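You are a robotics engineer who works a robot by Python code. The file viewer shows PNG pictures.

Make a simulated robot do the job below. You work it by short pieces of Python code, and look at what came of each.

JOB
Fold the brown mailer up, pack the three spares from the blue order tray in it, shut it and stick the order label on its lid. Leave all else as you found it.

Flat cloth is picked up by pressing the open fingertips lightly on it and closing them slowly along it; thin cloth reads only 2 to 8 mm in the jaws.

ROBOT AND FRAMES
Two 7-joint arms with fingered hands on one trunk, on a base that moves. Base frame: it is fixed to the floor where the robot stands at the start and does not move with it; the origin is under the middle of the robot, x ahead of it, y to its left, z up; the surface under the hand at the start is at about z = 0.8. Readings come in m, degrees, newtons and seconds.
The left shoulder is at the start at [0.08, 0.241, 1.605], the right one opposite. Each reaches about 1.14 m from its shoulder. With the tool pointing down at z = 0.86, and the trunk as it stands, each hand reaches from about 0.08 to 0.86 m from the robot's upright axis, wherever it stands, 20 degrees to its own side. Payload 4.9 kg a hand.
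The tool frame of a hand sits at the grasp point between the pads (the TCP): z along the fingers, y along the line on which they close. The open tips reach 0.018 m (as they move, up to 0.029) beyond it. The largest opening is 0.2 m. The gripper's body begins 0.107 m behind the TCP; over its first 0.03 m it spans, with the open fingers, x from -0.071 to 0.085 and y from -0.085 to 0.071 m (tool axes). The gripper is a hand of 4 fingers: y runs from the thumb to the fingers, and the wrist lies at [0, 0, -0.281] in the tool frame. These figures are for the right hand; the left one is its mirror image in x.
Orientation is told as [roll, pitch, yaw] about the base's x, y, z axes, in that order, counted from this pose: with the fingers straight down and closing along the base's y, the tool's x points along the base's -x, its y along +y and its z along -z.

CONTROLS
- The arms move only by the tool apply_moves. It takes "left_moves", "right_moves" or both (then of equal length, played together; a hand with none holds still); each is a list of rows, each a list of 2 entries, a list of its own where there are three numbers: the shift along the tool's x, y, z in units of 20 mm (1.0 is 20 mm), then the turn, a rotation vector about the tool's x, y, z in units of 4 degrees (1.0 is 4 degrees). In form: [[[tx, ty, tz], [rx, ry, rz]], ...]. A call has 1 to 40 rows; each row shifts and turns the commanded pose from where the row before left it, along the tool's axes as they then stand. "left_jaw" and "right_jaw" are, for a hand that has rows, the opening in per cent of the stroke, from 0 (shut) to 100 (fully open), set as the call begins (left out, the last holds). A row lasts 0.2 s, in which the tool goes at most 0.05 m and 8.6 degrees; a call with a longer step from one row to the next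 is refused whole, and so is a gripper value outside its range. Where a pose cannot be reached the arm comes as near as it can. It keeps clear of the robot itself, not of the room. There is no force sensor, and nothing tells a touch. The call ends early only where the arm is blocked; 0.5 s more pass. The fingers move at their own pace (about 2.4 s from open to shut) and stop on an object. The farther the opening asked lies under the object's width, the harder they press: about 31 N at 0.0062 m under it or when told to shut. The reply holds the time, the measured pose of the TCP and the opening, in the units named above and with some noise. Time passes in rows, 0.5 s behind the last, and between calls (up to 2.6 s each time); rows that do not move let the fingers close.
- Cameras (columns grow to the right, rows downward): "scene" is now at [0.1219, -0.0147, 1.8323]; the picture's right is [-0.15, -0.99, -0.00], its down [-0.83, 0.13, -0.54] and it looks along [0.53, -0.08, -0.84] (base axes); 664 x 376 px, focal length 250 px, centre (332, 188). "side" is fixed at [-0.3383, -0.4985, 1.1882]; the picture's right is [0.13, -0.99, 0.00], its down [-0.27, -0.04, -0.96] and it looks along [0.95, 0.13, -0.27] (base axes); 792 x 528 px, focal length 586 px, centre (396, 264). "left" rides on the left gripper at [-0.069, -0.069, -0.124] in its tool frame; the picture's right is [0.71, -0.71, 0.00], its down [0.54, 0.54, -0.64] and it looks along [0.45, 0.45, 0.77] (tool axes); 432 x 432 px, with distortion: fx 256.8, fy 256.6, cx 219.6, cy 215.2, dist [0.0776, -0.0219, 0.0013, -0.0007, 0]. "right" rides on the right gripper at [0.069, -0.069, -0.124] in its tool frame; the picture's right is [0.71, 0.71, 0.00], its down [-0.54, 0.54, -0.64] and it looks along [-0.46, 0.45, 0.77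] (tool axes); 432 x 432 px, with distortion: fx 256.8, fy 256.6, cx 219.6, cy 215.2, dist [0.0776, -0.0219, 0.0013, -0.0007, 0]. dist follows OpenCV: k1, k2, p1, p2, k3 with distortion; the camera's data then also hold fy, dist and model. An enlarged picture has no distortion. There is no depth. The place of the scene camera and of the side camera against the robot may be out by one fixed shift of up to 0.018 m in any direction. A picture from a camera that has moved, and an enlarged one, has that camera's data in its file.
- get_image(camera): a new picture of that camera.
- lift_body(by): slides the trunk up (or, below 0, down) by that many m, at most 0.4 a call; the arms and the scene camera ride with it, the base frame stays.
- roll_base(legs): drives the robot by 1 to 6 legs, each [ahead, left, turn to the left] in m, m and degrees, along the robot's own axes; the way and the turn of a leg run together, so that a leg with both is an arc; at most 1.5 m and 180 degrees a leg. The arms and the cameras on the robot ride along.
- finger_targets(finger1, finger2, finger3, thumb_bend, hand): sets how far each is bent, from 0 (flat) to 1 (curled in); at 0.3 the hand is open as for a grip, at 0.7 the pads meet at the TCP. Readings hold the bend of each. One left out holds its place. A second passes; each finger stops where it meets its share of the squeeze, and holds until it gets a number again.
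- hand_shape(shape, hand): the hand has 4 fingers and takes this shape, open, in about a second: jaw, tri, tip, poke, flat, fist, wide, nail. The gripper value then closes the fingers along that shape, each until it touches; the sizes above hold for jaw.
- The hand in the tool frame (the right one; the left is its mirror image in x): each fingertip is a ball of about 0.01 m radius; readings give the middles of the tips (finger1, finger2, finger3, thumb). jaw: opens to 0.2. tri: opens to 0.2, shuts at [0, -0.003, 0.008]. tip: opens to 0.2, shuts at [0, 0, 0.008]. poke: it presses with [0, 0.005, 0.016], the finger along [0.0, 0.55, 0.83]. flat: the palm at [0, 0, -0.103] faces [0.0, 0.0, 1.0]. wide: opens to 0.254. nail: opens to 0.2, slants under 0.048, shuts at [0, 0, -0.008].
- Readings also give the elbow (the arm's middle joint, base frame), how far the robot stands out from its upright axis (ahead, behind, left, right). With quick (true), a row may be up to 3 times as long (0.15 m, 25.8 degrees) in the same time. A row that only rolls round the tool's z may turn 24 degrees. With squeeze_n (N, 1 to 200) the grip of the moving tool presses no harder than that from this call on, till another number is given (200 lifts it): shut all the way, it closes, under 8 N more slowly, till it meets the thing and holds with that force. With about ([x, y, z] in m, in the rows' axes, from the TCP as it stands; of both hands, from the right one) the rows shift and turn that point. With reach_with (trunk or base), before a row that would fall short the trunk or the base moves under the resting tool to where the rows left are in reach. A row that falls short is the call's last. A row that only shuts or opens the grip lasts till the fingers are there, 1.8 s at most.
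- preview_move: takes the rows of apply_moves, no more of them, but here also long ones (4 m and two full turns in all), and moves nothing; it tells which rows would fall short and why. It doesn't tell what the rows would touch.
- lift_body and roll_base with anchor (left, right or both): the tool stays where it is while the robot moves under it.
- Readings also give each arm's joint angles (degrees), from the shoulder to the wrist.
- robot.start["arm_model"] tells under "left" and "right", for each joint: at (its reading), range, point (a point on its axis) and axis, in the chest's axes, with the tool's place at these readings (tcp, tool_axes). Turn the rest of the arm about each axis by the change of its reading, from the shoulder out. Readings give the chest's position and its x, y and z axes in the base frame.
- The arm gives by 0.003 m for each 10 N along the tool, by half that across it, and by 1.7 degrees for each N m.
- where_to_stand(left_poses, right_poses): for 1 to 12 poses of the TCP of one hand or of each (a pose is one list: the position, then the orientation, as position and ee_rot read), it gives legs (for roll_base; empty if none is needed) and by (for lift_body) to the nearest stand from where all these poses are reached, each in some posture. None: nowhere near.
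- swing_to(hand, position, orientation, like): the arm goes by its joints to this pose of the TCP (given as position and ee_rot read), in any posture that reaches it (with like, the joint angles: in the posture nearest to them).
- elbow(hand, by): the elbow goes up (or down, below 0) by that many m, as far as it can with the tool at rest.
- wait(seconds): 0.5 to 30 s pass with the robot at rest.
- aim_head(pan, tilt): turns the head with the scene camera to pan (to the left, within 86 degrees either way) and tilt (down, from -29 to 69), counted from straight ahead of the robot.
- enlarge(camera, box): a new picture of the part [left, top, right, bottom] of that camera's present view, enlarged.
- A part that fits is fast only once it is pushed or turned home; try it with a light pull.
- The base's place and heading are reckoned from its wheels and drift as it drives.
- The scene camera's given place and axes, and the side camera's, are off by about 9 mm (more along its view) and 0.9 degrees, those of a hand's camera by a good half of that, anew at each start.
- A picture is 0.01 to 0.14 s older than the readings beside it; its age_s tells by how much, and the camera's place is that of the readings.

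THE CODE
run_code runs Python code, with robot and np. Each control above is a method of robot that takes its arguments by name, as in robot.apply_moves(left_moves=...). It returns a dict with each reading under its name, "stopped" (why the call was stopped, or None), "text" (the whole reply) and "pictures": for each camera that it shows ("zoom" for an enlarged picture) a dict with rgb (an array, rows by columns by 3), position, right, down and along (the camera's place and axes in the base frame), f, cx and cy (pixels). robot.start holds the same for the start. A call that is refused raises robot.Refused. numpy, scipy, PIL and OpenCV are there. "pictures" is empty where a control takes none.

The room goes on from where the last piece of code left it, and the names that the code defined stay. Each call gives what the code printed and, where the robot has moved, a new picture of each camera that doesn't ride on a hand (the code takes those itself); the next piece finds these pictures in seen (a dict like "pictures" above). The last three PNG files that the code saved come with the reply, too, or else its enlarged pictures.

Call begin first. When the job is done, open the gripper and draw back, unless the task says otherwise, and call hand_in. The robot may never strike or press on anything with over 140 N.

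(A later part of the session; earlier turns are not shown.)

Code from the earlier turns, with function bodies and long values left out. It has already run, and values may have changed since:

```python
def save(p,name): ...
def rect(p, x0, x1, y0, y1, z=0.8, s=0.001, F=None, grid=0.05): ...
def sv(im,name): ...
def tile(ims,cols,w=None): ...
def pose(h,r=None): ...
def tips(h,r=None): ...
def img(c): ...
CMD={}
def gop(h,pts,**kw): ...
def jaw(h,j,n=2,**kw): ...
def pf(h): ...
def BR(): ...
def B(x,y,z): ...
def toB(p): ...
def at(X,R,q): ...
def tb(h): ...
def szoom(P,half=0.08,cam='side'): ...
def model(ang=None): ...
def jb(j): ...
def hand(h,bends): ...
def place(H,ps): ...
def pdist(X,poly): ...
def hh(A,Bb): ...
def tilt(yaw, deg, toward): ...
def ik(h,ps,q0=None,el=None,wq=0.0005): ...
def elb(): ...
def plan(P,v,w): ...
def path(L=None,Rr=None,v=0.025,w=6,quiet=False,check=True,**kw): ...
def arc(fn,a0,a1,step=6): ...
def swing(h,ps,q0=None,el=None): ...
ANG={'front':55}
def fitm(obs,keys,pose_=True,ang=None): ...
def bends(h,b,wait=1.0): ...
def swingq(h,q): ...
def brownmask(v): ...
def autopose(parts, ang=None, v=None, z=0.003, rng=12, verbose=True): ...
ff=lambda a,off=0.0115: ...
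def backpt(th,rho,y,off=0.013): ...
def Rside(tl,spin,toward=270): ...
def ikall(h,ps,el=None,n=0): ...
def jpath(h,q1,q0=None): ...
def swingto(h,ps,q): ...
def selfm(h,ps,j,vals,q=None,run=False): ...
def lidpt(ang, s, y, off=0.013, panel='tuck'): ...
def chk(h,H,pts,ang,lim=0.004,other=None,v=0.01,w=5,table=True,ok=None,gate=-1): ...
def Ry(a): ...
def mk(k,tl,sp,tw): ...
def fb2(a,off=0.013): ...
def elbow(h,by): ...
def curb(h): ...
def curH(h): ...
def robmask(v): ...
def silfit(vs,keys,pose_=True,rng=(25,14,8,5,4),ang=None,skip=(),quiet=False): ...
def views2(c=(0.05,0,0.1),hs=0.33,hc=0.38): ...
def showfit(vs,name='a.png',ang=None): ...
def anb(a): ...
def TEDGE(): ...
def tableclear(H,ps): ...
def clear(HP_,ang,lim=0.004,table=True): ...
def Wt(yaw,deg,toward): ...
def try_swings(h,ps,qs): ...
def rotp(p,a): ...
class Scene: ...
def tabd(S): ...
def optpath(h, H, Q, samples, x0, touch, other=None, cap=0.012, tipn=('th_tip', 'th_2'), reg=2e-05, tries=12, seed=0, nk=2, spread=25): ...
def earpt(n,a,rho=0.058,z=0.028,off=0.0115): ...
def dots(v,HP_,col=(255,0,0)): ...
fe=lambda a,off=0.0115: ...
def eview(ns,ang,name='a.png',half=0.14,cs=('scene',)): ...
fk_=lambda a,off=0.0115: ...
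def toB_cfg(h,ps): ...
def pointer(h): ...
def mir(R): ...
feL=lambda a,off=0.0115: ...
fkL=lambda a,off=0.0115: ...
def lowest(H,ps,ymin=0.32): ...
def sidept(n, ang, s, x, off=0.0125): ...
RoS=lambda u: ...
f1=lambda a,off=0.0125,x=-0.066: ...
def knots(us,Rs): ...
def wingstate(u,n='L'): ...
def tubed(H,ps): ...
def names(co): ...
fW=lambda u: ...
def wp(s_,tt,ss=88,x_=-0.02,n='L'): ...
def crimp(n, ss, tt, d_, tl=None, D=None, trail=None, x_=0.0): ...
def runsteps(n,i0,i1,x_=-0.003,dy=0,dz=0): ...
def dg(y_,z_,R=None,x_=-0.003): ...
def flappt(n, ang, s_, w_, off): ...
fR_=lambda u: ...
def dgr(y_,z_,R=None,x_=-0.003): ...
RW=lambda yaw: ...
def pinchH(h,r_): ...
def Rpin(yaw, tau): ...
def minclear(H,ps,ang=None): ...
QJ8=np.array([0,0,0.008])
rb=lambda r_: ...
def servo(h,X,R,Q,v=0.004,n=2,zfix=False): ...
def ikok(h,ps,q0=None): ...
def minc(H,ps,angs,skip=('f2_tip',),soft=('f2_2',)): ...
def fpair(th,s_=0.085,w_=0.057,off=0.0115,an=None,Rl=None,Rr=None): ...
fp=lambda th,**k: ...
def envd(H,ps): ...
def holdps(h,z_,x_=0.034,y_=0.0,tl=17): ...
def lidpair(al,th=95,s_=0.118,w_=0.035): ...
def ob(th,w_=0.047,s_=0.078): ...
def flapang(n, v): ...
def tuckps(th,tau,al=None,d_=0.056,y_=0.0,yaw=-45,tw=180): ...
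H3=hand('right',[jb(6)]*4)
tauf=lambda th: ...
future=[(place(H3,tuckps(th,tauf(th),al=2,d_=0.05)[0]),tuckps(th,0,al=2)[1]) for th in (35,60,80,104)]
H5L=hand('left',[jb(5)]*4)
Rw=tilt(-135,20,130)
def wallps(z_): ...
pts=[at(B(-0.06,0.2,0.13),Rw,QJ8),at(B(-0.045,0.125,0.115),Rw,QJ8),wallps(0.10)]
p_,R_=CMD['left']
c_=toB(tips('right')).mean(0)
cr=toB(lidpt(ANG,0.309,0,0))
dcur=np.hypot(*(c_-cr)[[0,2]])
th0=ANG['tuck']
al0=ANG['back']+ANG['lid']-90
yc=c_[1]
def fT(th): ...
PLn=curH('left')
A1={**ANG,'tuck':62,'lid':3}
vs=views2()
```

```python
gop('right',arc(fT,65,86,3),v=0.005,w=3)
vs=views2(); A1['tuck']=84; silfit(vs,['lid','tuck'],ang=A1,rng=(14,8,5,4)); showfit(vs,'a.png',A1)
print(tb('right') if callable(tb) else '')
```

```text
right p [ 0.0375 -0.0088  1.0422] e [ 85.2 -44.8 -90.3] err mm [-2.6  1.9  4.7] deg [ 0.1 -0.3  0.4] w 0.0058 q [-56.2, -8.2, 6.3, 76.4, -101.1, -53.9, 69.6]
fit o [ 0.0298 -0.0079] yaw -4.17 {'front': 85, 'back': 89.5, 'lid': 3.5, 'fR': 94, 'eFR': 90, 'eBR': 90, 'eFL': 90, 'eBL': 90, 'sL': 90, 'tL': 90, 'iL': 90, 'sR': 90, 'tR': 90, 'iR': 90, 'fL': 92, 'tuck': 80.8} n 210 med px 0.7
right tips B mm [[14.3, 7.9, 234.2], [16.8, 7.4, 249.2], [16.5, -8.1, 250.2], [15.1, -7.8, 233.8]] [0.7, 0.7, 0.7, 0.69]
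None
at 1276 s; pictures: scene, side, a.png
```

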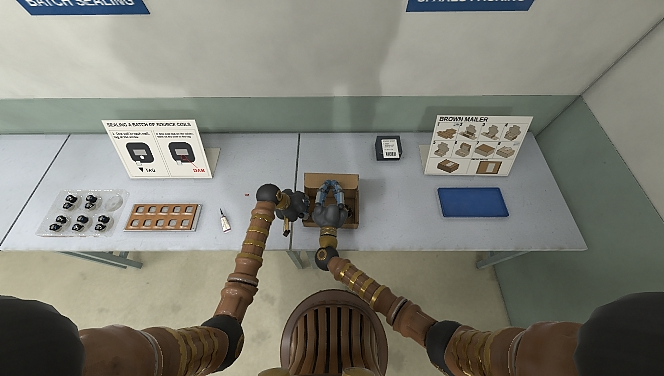

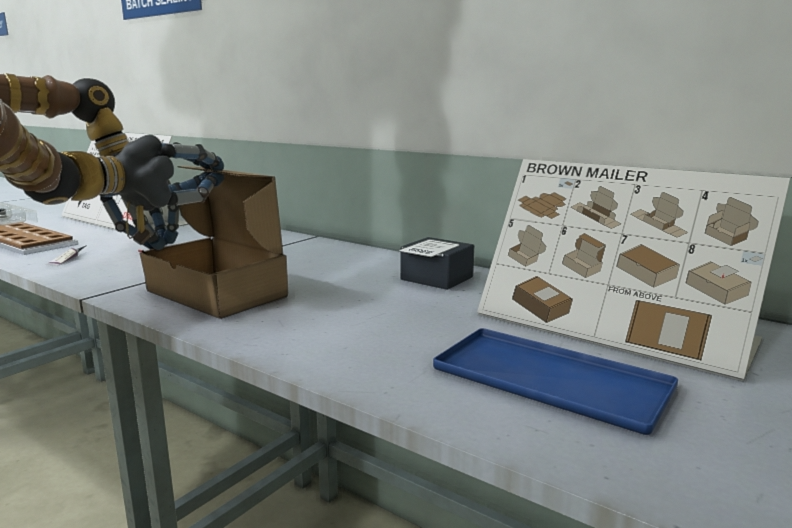

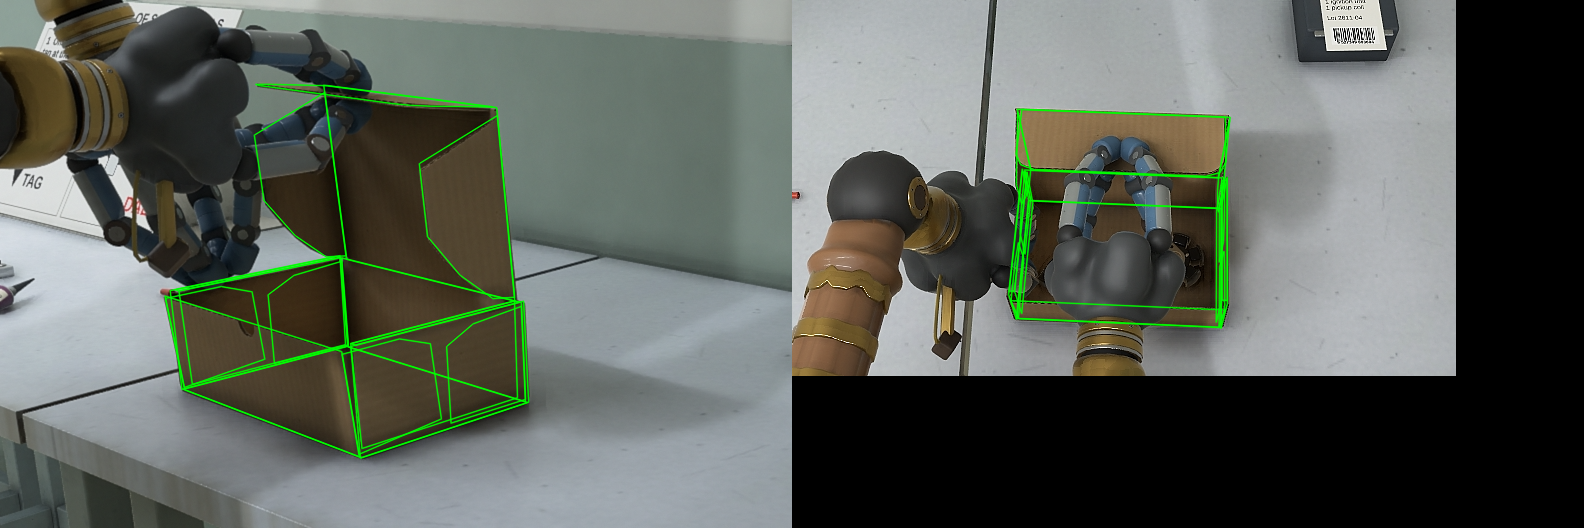

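```python
gop('right',arc(fT,86,105,3),v=0.005,w=3)
vs=views2(); A1['tuck']=100; silfit(vs,['lid','tuck'],ang=A1,rng=(14,8,5,4)); showfit(vs,'a.png',A1)
tb('right')
```

```text
right p [ 0.0425 -0.0106  1.0253] e [ 93.8 -44.7 -96.4] err mm [-2.2  0.2  5.5] deg [ 0.2 -0.7  0.5] w 0.0053 q [-56.7, -4.1, 8.1, 64.6, -113.6, -58.4, 82.5]
fit o [ 0.0298 -0.008 ] yaw -4.21 {'front': 85, 'back': 89.5, 'lid': 1.6, 'fR': 94, 'eFR': 90, 'eBR': 90, 'eFL': 90, 'eBL': 90, 'sL': 90, 'tL': 90, 'iL': 90, 'sR': 90, 'tR': 90, 'iR': 90, 'fL': 92, 'tuck': 81.6} n 212 med px 0.7
right tips B mm [[21.2, 6.8, 217.5], [21.0, 6.1, 233.3], [20.6, -9.4, 234.2], [21.1, -10.2, 217.2]] [0.7, 0.7, 0.7, 0.69]
at 1278 s; pictures: scene, side, a.png
```

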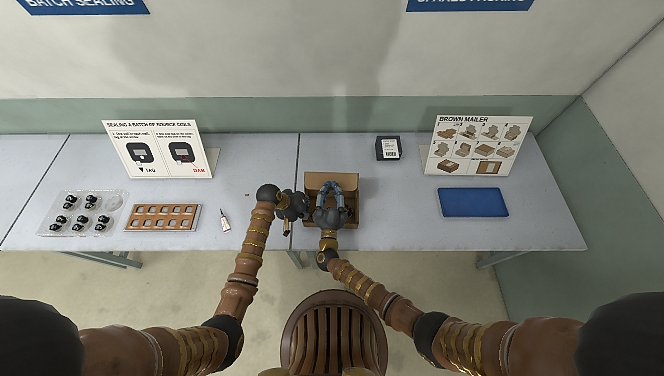

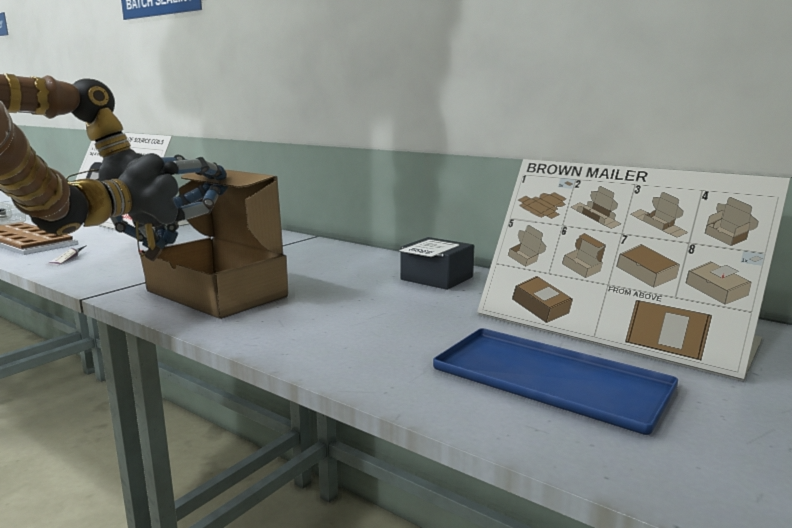

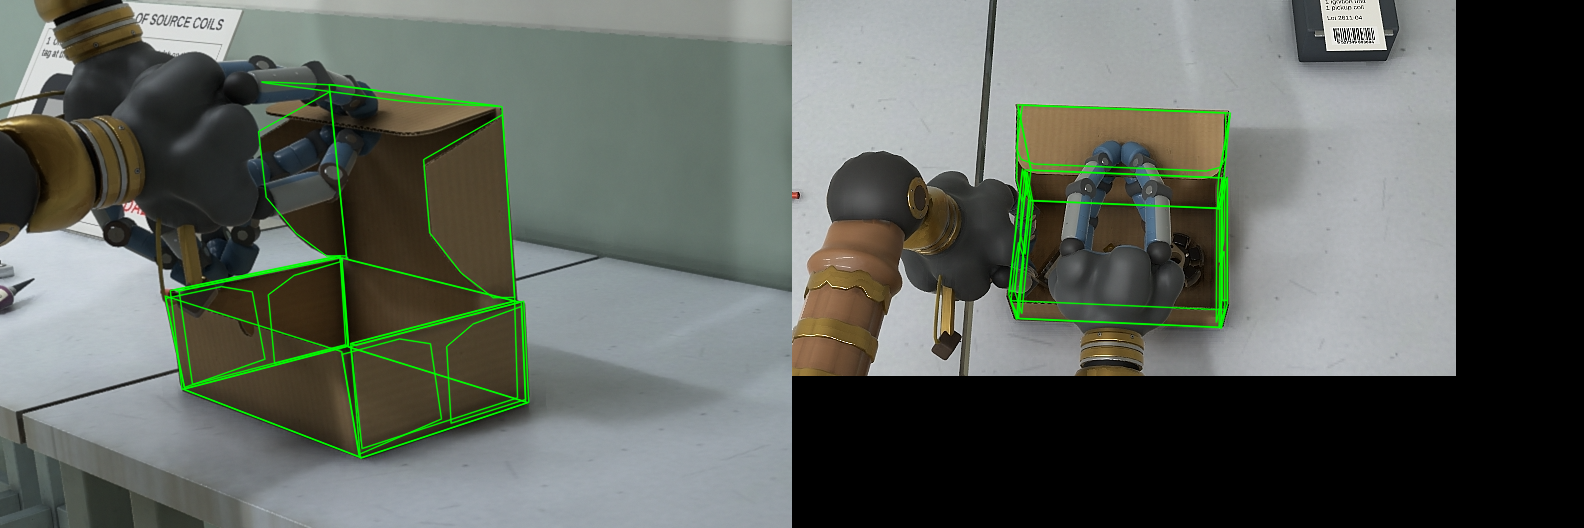

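```python
gop('right',arc(fT,105,72,3),v=0.006,w=3)
jaw('right',22,4)
tb('right')
vs=views2(); A1['tuck']=68; A1['lid']=3; silfit(vs,['lid','tuck'],ang=A1,rng=(14,8,5,4)); showfit(vs,'a.png',A1)
```

```text
right p [ 0.0402 -0.0094  1.0532] e [ 73.7 -43.6 -82.6] err mm [-0.7  1.3  2.3] deg [0.3 0.4 0.2] w 0.0056 q [-53.7, -10.5, 4.9, 86.1, -85.7, -50.1, 54.3]
right tips B mm [[14.4, 17.7, 228.0], [23.1, 19.5, 271.9], [23.3, -25.8, 273.4], [15.1, -26.0, 228.8]] [0.61, 0.61, 0.61, 0.61]
fit o [ 0.0299 -0.0079] yaw -4.22 {'front': 85, 'back': 89.5, 'lid': -0.3, 'fR': 94, 'eFR': 90, 'eBR': 90, 'eFL': 90, 'eBL': 90, 'sL': 90, 'tL': 90, 'iL': 90, 'sR': 90, 'tR': 90, 'iR': 90, 'fL': 92, 'tuck': 68.2} n 214 med px 0.6
at 1284 s; pictures: scene, side, a.png
```

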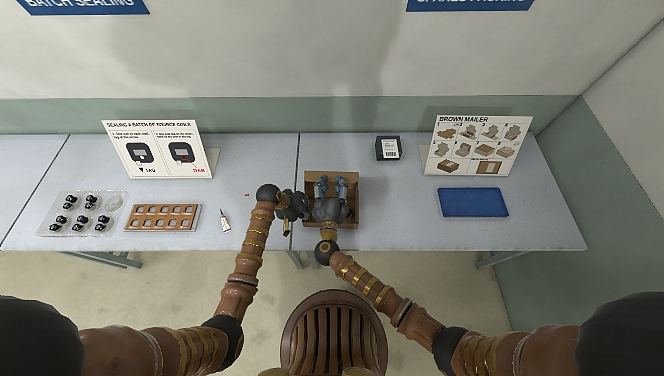

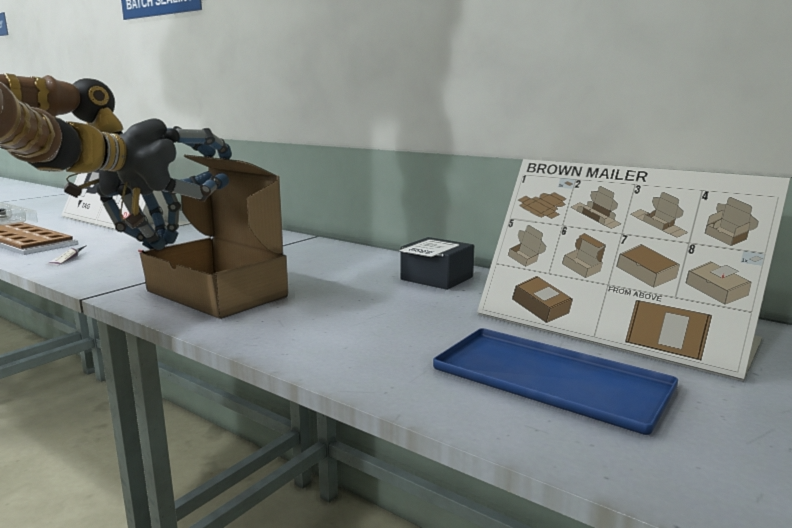

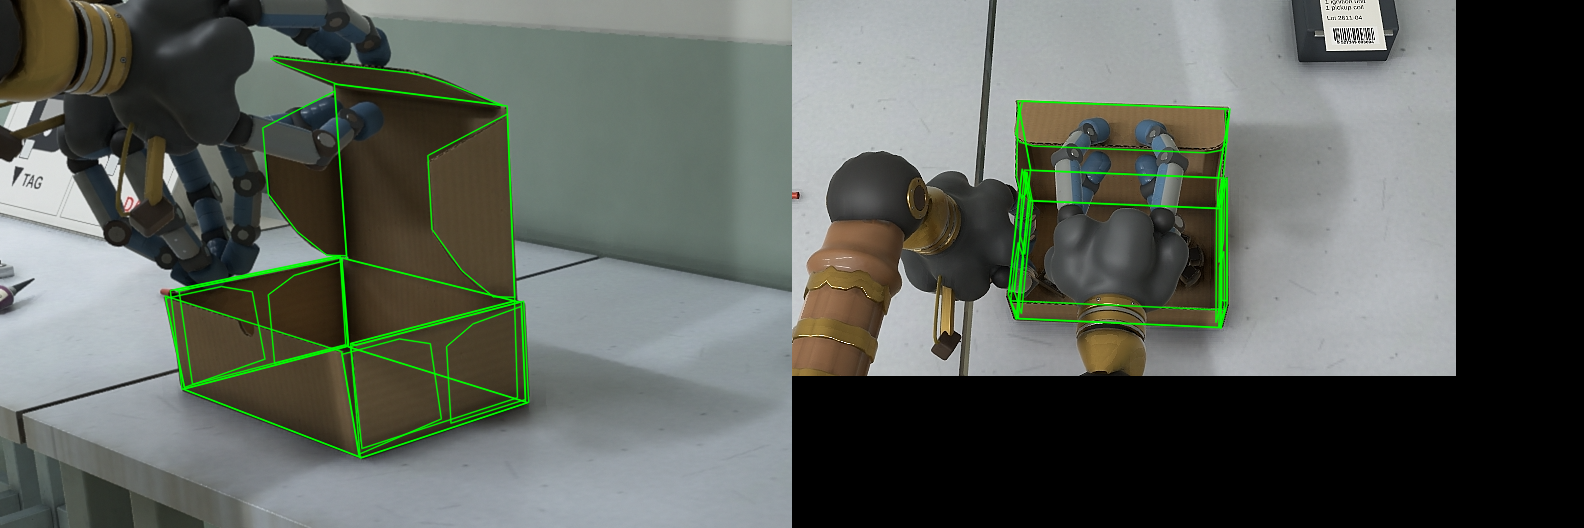

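```python
ANG.update(lid=0.0,tuck=68.0)
p,R=CMD['right']; dv=BR()@np.array([-0.927,0,0.375])
pts=[(p+dv*0.06,R)]
chk('right',curH('right'),pts,ANG,lim=0.01,other=place(curH('left'),CMD['left']))
gop('right',pts,v=0.01)
p,R=CMD['left']; pl=[(p+np.array([0,0,0.02]),R),(p+BR()@np.array([-0.02,0.08,0.06]),R)]
chk('left',curH('left'),pl,ANG,lim=0.01,other=place(curH('right'),CMD['right']))
gop('left',pl[:1],v=0.004); gop('left',pl[1:],v=0.015)
vs=views2(); silfit(vs,['lid','tuck','front','fL','fR'],rng=(14,8,5,4)); showfit(vs,'a.png')
save(img('right'),'b.png')
```

```text
chk {} (176, 'th_tip', 'f3_2')
right p [-0.0158 -0.0084  1.0736] e [ 74.1 -43.7 -82.8] err mm [-1.2 -1.8  0.2] deg [0.2 0.1 0.2] w 0.0439 q [-54.9, -15.3, -0.1, 93.1, -84.3, -56.6, 52.3]
chk {'f1_0/floor': -13, 'f1_1/floor': -10, 'f2_1/floor': -11, 'f2_2/floor': 8, 'th_0/floor': -12, 'palm/floor': -25, 'f3_1/back': -13, 'f3_2/back': -2, 'palm/back': -25, 'th_0/eBR': -11, 'palm/eBR': -12, 'th_0/sR': -12, 'palm/sR': -13, 'th_0/iR': -12, 'palm/iR': -12, 'f1_0/table': -64, 'f1_1/table': -13, 'f2_0/table': -82, 'f2_1/table': -30, 'f3_0/table': -34, 'th_0/table': -15, 'palm/table': -121, 'wrist/table': -223, 'cam/table': -57, 'f2_0/floor': -13, 'cam/floor': -22, 'f3_0/back': -9, 'cam/sR': -16, 'cam/eFR': -11, 'cam/eBR': 4, 'cam/iR': -15, 'f3_1/lid': -7, 'f3_2/lid': 9, 'f3_0/lid': 1, 'wrist/floor': 7} (199, 'f3_1', 'th_tip')
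left p [-0.0064  0.1166  0.9145] e [  20.1   -1.8 -138.3] err mm [-2.4 -1.8  2. ] deg [-0.2 -0.   0. ] w 0.01 q [-26.7, -6.3, 19.1, 91.7, 16.7, -71.7, -42.3]
left p [-0.0191  0.1998  0.9552] e [  20.    -1.9 -138.3] err mm [-1.1  0.1  2.7] deg [-0.2  0.1  0. ] w 0.01 q [-22.2, -9.2, 24.6, 99.7, 20.3, -79.6, -50.3]
fit o [ 0.0298 -0.0075] yaw -4.25 {'front': 85.5, 'back': 89.5, 'lid': -1.2, 'fR': 95.1, 'eFR': 90, 'eBR': 90, 'eFL': 90, 'eBL': 90, 'sL': 90, 'tL': 90, 'iL': 90, 'sR': 90, 'tR': 90, 'iR': 90, 'fL': 92.5, 'tuck': 66.9} n 255 med px 0.7
at 1289 s; pictures: scene, side, a.png, b.png
```

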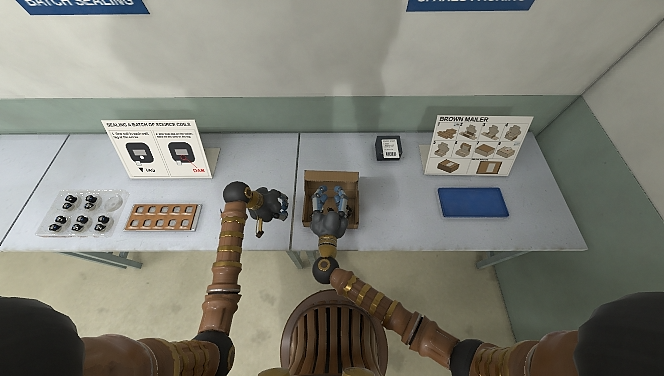

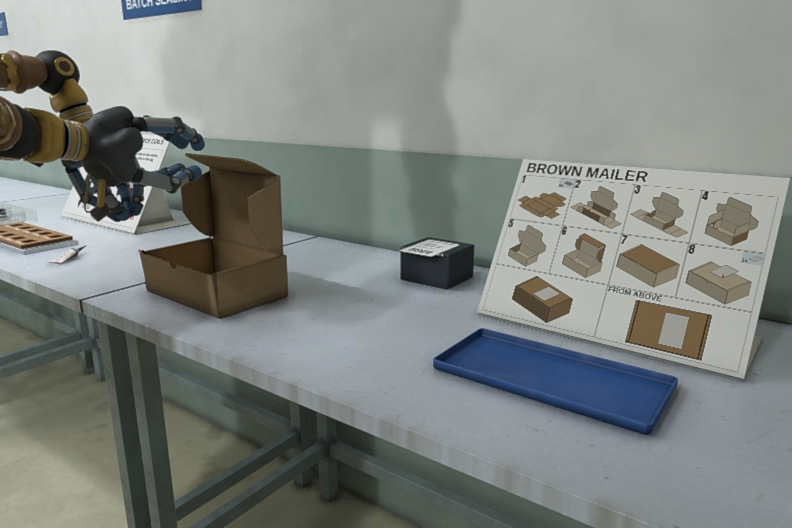

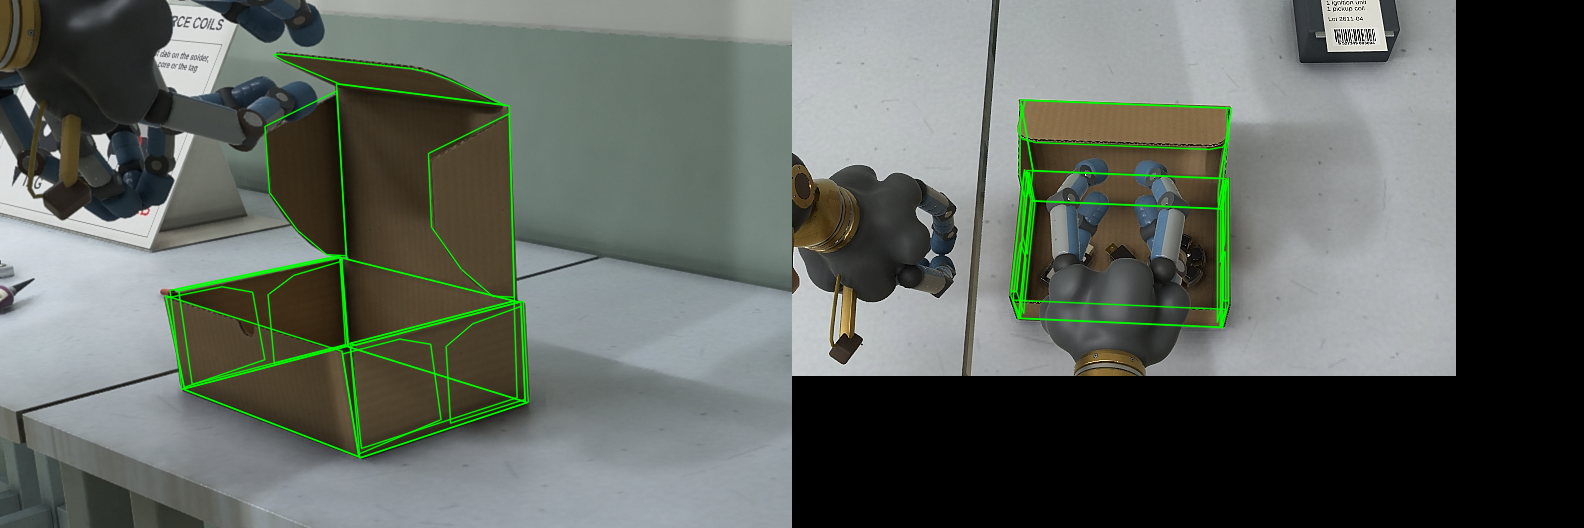

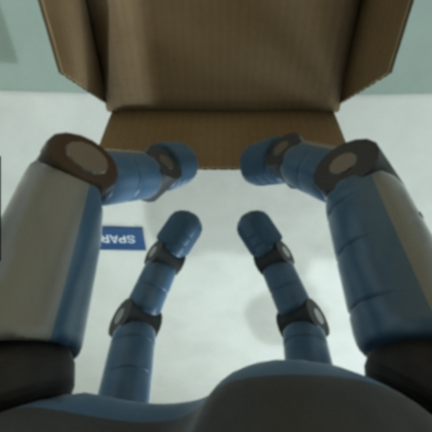

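```python
HR=hand('right',[jb(22)]*4)
p,R=CMD['right']
pts=[(B(-0.09,0,0.29),tilt(-45,45,180)),(B(-0.05,0.0,0.31),tilt(-45,-0,180))]
print(ikok('right',pts[-1]))
chk('right',HR,pts,ANG,lim=0.015,other=curH('left'),ok=())
```

```text
(np.True_, 2, array([ -11.,   11.,  -21.,  103.,    4., -113.,   -9.]))
chk {} (112, 'f1_1', 'f1_0')
at 1289 s; pictures: none, as the robot has not moved
```

```python
pts=[(B(-0.09,0,0.30),tilt(-45,50,180)),(B(-0.02,-0.17,0.33),tilt(-45,20,180))]
print(ikok('right',pts[-1]))
chk('right',HR,pts,ANG,lim=0.015,other=curH('left'),ok=())
gop('right',pts,v=0.02,w=6)
v=szoom(B(0,0,0.05),0.2,'scene'); save(v,'a.png')
sv(rect(v,-0.12,0.1,-0.15,0.15,z=0.015,s=0.0004,F=(B(0,0,0),BR())),'b.png')
```

```text
(np.True_, 18, array([-37.,  -6.,  23., 122.,  -4., -97., -28.]))
chk {} (112, 'f1_1', 'f1_0')
right p [-0.0018 -0.1775  1.1298] e [ 14.5 -13.9 -51. ] err mm [ 0.9 -1.9 -0.2] deg [0.1 0.  0. ] w 0.0439 q [-36.4, -6.5, 22.3, 122.2, -3.5, -97.0, -28.2]
at 1292 s; pictures: scene, side, a.png, b.png
```

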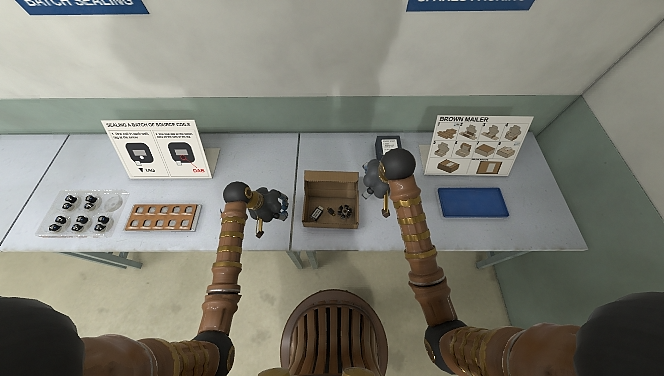

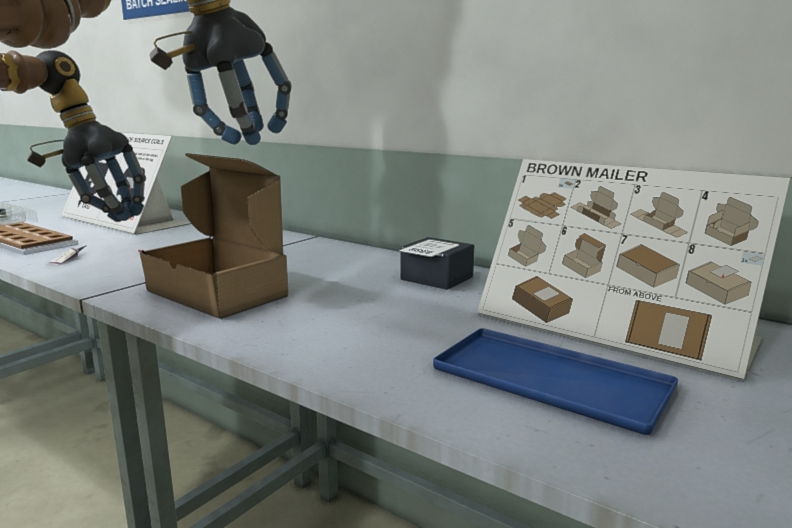

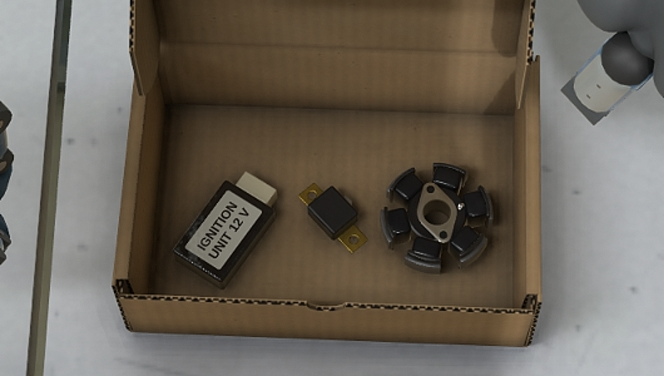

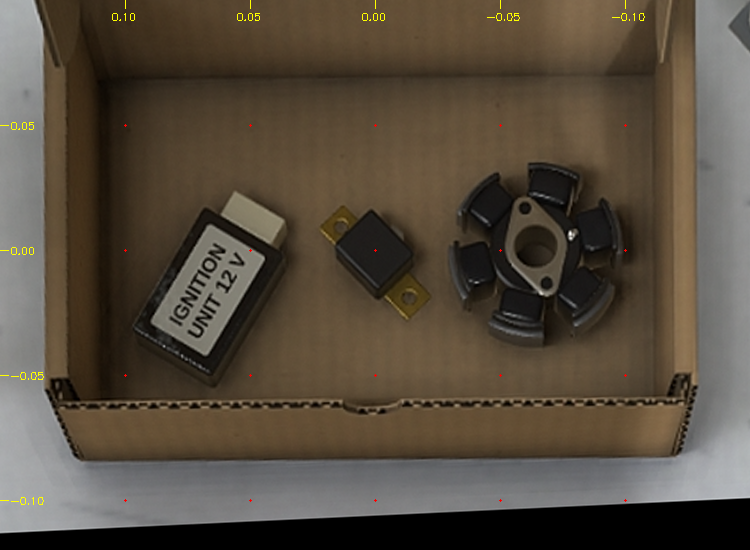

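```python
from scipy.optimize import brentq
def lidclear(H,ps,an,names=('lid','tuck')):
    S_,N_=place(H,ps); M=model(an); best=(9,None)
    for n in names:
        d=pdist(S_[:,:3],M[n])-S_[:,3]-0.0015; i=d.argmin()
        if d[i]<best[0]: best=(d[i],N_[i]+'/'+n)
    return best
H32=hand('right',[jb(32)]*4)
r32=0.042/np.sqrt(2)
def pairQ(R,j,front=True):
    # middle of the front (or rear) pair of tips in the tool frame, right hand with yaw -45
    r=0.01+j/1000.; T_=np.array([[r,0,0.008],[0,r,0.008],[-r,0,0.008],[0,-r,0.008]])
    return (T_[0]+T_[3])/2 if front else (T_[1]+T_[2])/2
print((tilt(-45,0,180)@pairQ(None,32)).round(3))
def hookps(al,tau,s=0.284,gap=0.0):
    an={**ANG,'lid':al+90-ANG['back']}; R=tilt(-45,tau,180); Q=pairQ(R,32)
    f=lambda off: lidclear(H32,at(lidpt(an,s,0,off),R,Q),an)[0]-gap
    off=brentq(f,0.008,0.08); ps=at(lidpt(an,s,0,off),R,Q)
    return ps,an,off,lidclear(H32,ps,an)[1]
for al in (-1,10,20,30,40,50,60):
    for tau in (0,):
        ps,an,off,w=hookps(al,tau); print(al,tau,toB(ps[0]).round(3),round(off,4),w,ikok('right',ps))
```

```text
[-0.03   0.002 -0.008]
-1 0 [0.134 0.    0.218] 0.0241 th_1/tuck (np.True_, 25, array([-30.,  32.,  18.,  59., -10., -90., -27.]))
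10 0 [ 0.103 -0.     0.219] 0.0175 th_1/lid (np.True_, 22, array([-33.,  28.,  19.,  66.,  -9., -93., -26.]))
20 0 [ 0.076 -0.     0.215] 0.0127 th_2/lid (np.True_, 21, array([-35.,  24.,  19.,  71.,  -8., -94., -25.]))
30 0 [ 0.054 -0.     0.207] 0.011 f1_2/lid (np.True_, 21, array([-37.,  21.,  19.,  74.,  -7., -94., -24.]))
40 0 [ 0.034 -0.     0.195] 0.0105 f1_tip/lid (np.True_, 21, array([-38.,  19.,  19.,  76.,  -6., -94., -22.]))
50 0 [ 0.018 -0.     0.181] 0.0104 f1_tip/lid (np.True_, 22, array([-40.,  17.,  19.,  77.,  -5., -93., -21.]))
60 0 [ 0.003 -0.     0.164] 0.0102 f1_tip/lid (np.True_, 24, array([-40.,  15.,  19.,  77.,  -5., -91., -20.]))
at 1292 s; pictures: none, as the robot has not moved
```

```python
ps0=hookps(-1,0,gap=0.012)[0]
pts=[(B(0.09,-0.05,0.32),tilt(-45,10,180)),(ps0[0]+np.array([0,0,0.07]),ps0[1]),ps0]
for p_ in pts: print(ikok('right',p_))
chk('right',H32,pts,ANG,lim=0.015,other=curH('left'),ok=())
gop('right',pts[:2],v=0.02,w=6,jaw=32); gop('right',pts[2:],v=0.01)
gop('right',arc(lambda a:hookps(a,0)[0],-1,30,4),v=0.005)
ANG['lid']=30; vs=views2(); silfit(vs,['lid','tuck','fL','fR'],rng=(14,8,5,4)); showfit(vs,'a.png')
```

```text
(np.True_, 14, array([ -35.,   19.,   20.,   93.,   -9., -101.,  -29.]))
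(np.True_, 17, array([-30.,  34.,  18.,  65., -10., -98., -28.]))
(np.True_, 27, array([-29.,  34.,  18.,  55., -10., -88., -27.]))
chk {'f1_1/lid': 10, 'th_1/lid': 10, 'f1_1/tuck': 10, 'th_1/tuck': 10, 'f1_2/lid': 15, 'th_2/lid': 15, 'f1_2/tuck': 15, 'th_2/tuck': 15} (162, 'f1_1', 'f2_1')
right p [ 0.1735 -0.0184  1.0878] e [ -0.2   0.  -49.2] err mm [-3.3  0.   0.5] deg [-0.1  0.2  0. ] w 0.0635 q [-33.3, 33.3, 22.1, 68.0, -12.2, -98.9, -29.2]
right p [ 0.176  -0.0199  1.0169] e [ -0.1   0.  -49.2] err mm [-0.8 -1.5 -0.4] deg [-0.1  0.1  0. ] w 0.0635 q [-31.7, 33.4, 21.6, 57.7, -11.8, -89.0, -28.3]
right p [ 0.0819 -0.0124  1.0092] e [ -0.2  -0.1 -49.1] err mm [-1.7 -0.9  2.6] deg [-0.2  0.1  0.1] w 0.0637 q [-40.2, 20.6, 23.3, 76.2, -8.1, -95.1, -24.4]
fit o [ 0.0078 -0.0027] yaw 0.15 {'front': 85.5, 'back': 89.5, 'lid': 24.2, 'fR': 95.1, 'eFR': 90, 'eBR': 90, 'eFL': 90, 'eBL': 90, 'sL': 90, 'tL': 90, 'iL': 90, 'sR': 90, 'tR': 90, 'iR': 90, 'fL': 93.8, 'tuck': 61.0} n 199 med px 0.6
at 1303 s; pictures: scene, side, a.png
```

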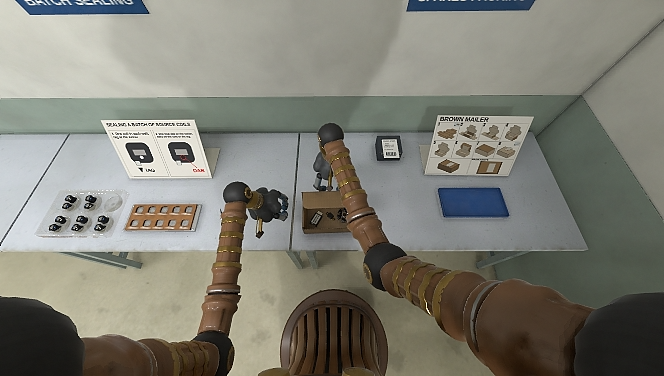

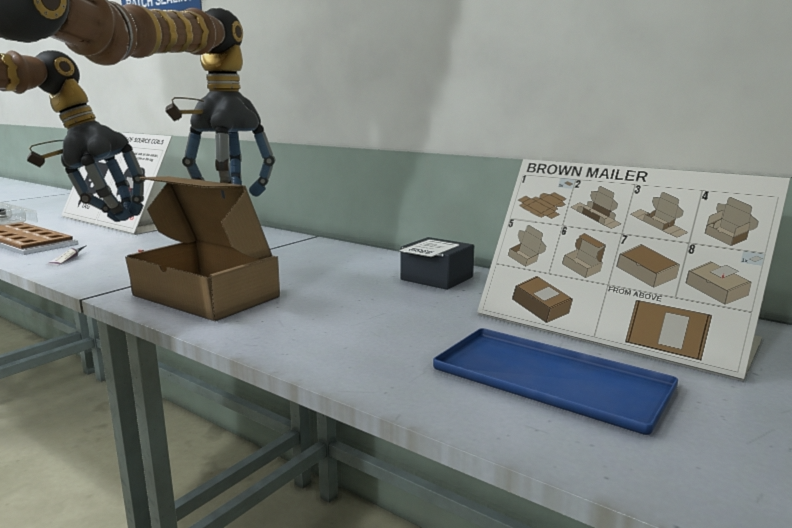

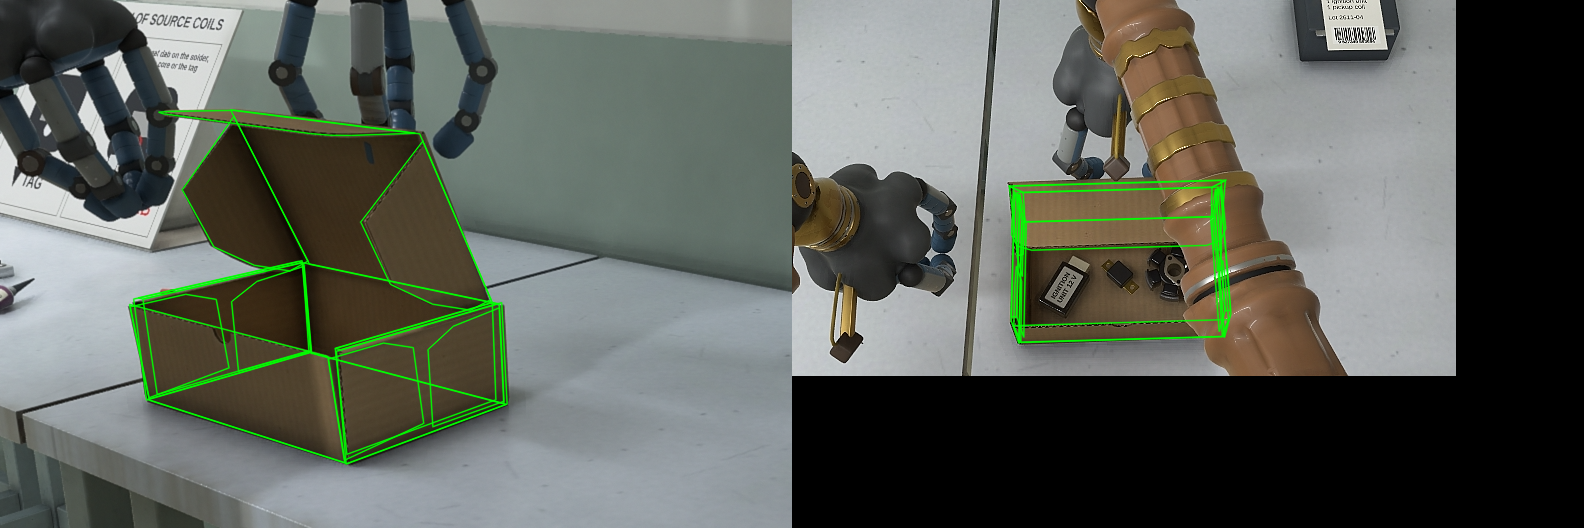

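```python
def lidco(X,an=None):
    # box point -> (s along the lid, offset outside)
    an=an or ANG; o=toB(lidpt(an,0.158,0,0)); e=toB(lidpt(an,0.258,0,0))-o; e/=np.linalg.norm(e); n=np.array([e[2],0,-e[0]])
    X=np.array(X)-o; return 0.158+X@e, X@n
Tt=tb('right')
p,R=pose('right'); Xf=toB(p+R@pairQ(None,32)); print(Xf.round(4),lidco(Xf))
ANG['tuck']=66
s0=lidco(Xf)[0]
pts=arc(lambda a:hookps(a,0,s=float(np.interp(a,[24,46],[s0,s0-0.006])))[0],ANG['lid'],46,4)
print([(toB(q[0])*1000).round(0).tolist() for q in pts], toB(p)*1000)
gop('right',pts,v=0.005)
ANG['lid']=45; vs=views2(); silfit(vs,['lid','tuck'],rng=(14,8,5,4)); showfit(vs,'a.png')
p,R=pose('right'); Xf=toB(p+R@pairQ(None,32)); print(Xf.round(4),lidco(Xf))
```

```text
right tips B mm [[46.2, 21.5, 201.5], [105.8, 17.0, 201.0], [101.8, -41.8, 201.2], [43.2, -38.0, 201.4]] [0.57, 0.57, 0.57, 0.57]
[ 0.0445 -0.0077  0.2012] (np.float64(0.27871263829404647), np.float64(0.016688111709849764))
[[62.0, -0.0, 203.0], [55.0, -0.0, 199.0], [48.0, -0.0, 194.0], [43.0, -0.0, 190.0], [37.0, -0.0, 185.0], [32.0, -0.0, 179.0]] [ 74.0962  -9.8749 209.2   ]
right p [ 0.0384 -0.0026  0.9814] e [ -0.4  -0.1 -44.6] err mm [-1.5  0.1  2.2] deg [-0.4  0.2  0.3] w 0.0636 q [-43.0, 15.4, 21.5, 79.4, -5.7, -93.9, -24.7]
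fit o [-0.0128  0.0009] yaw 4.36 {'front': 85.5, 'back': 89.5, 'lid': 41.3, 'fR': 95.1, 'eFR': 90, 'eBR': 90, 'eFL': 90, 'eBL': 90, 'sL': 90, 'tL': 90, 'iL': 90, 'sR': 90, 'tR': 90, 'iR': 90, 'fL': 93.8, 'tuck': 34.7} n 162 med px 0.7
[ 0.0211 -0.0054  0.1735] (np.float64(0.26273334284592675), np.float64(0.015657025442899607))
at 1306 s; pictures: scene, side, a.png
```

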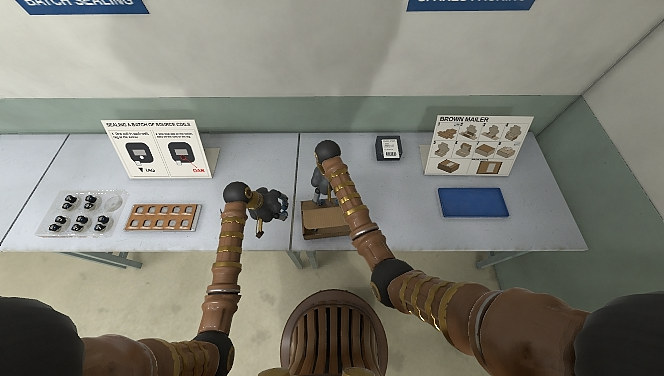

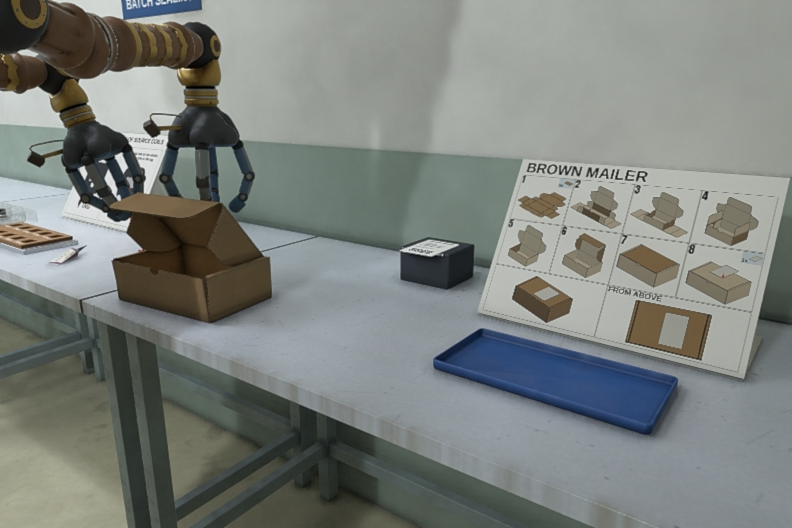

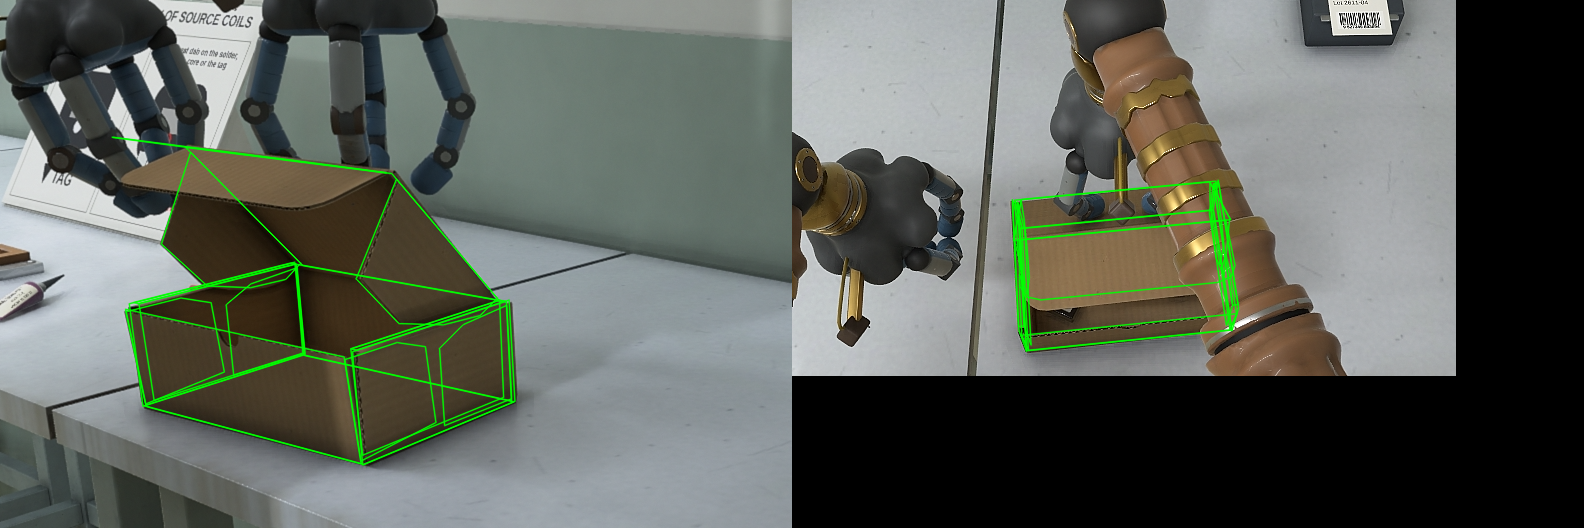

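```python
ANG['tuck']=67
p,R=CMD['right']; Rn=tilt(-45,0,180); Q=pairQ(None,32)
pts=[at(B(0.016,-0.004,0.158),Rn,Q),at(B(0.009,-0.003,0.141),Rn,Q)]
gop('right',pts,v=0.004)
ANG['lid']=60; vs=views2(); silfit(vs,['lid','tuck'],rng=(14,8,5,4)); showfit(vs,'a.png')
p,R=pose('right'); Xf=toB(p+R@pairQ(None,32)); print(Xf.round(4),lidco(Xf))
save(szoom(B(0,0,0.09),0.17),'b.png')
```

```text
right p [ 0.0238 -0.0001  0.9506] e [ -0.3  -0.2 -40.8] err mm [-2.2 -1.   1.6] deg [-0.4  0.  -0.2] w 0.0633 q [-43.1, 14.0, 20.5, 76.9, -5.1, -90.2, -26.9]
fit o [-0.0135  0.0002] yaw 3.96 {'front': 85.5, 'back': 89.5, 'lid': 58.6, 'fR': 95.1, 'eFR': 90, 'eBR': 90, 'eFL': 90, 'eBL': 90, 'sL': 90, 'tL': 90, 'iL': 90, 'sR': 90, 'tR': 90, 'iR': 90, 'fL': 93.8, 'tuck': 62.5} n 166 med px 0.8
[ 0.0075 -0.0031  0.1426] (np.float64(0.24858911673329293), np.float64(0.01268491245251284))
at 1308 s; pictures: scene, side, a.png, b.png
```

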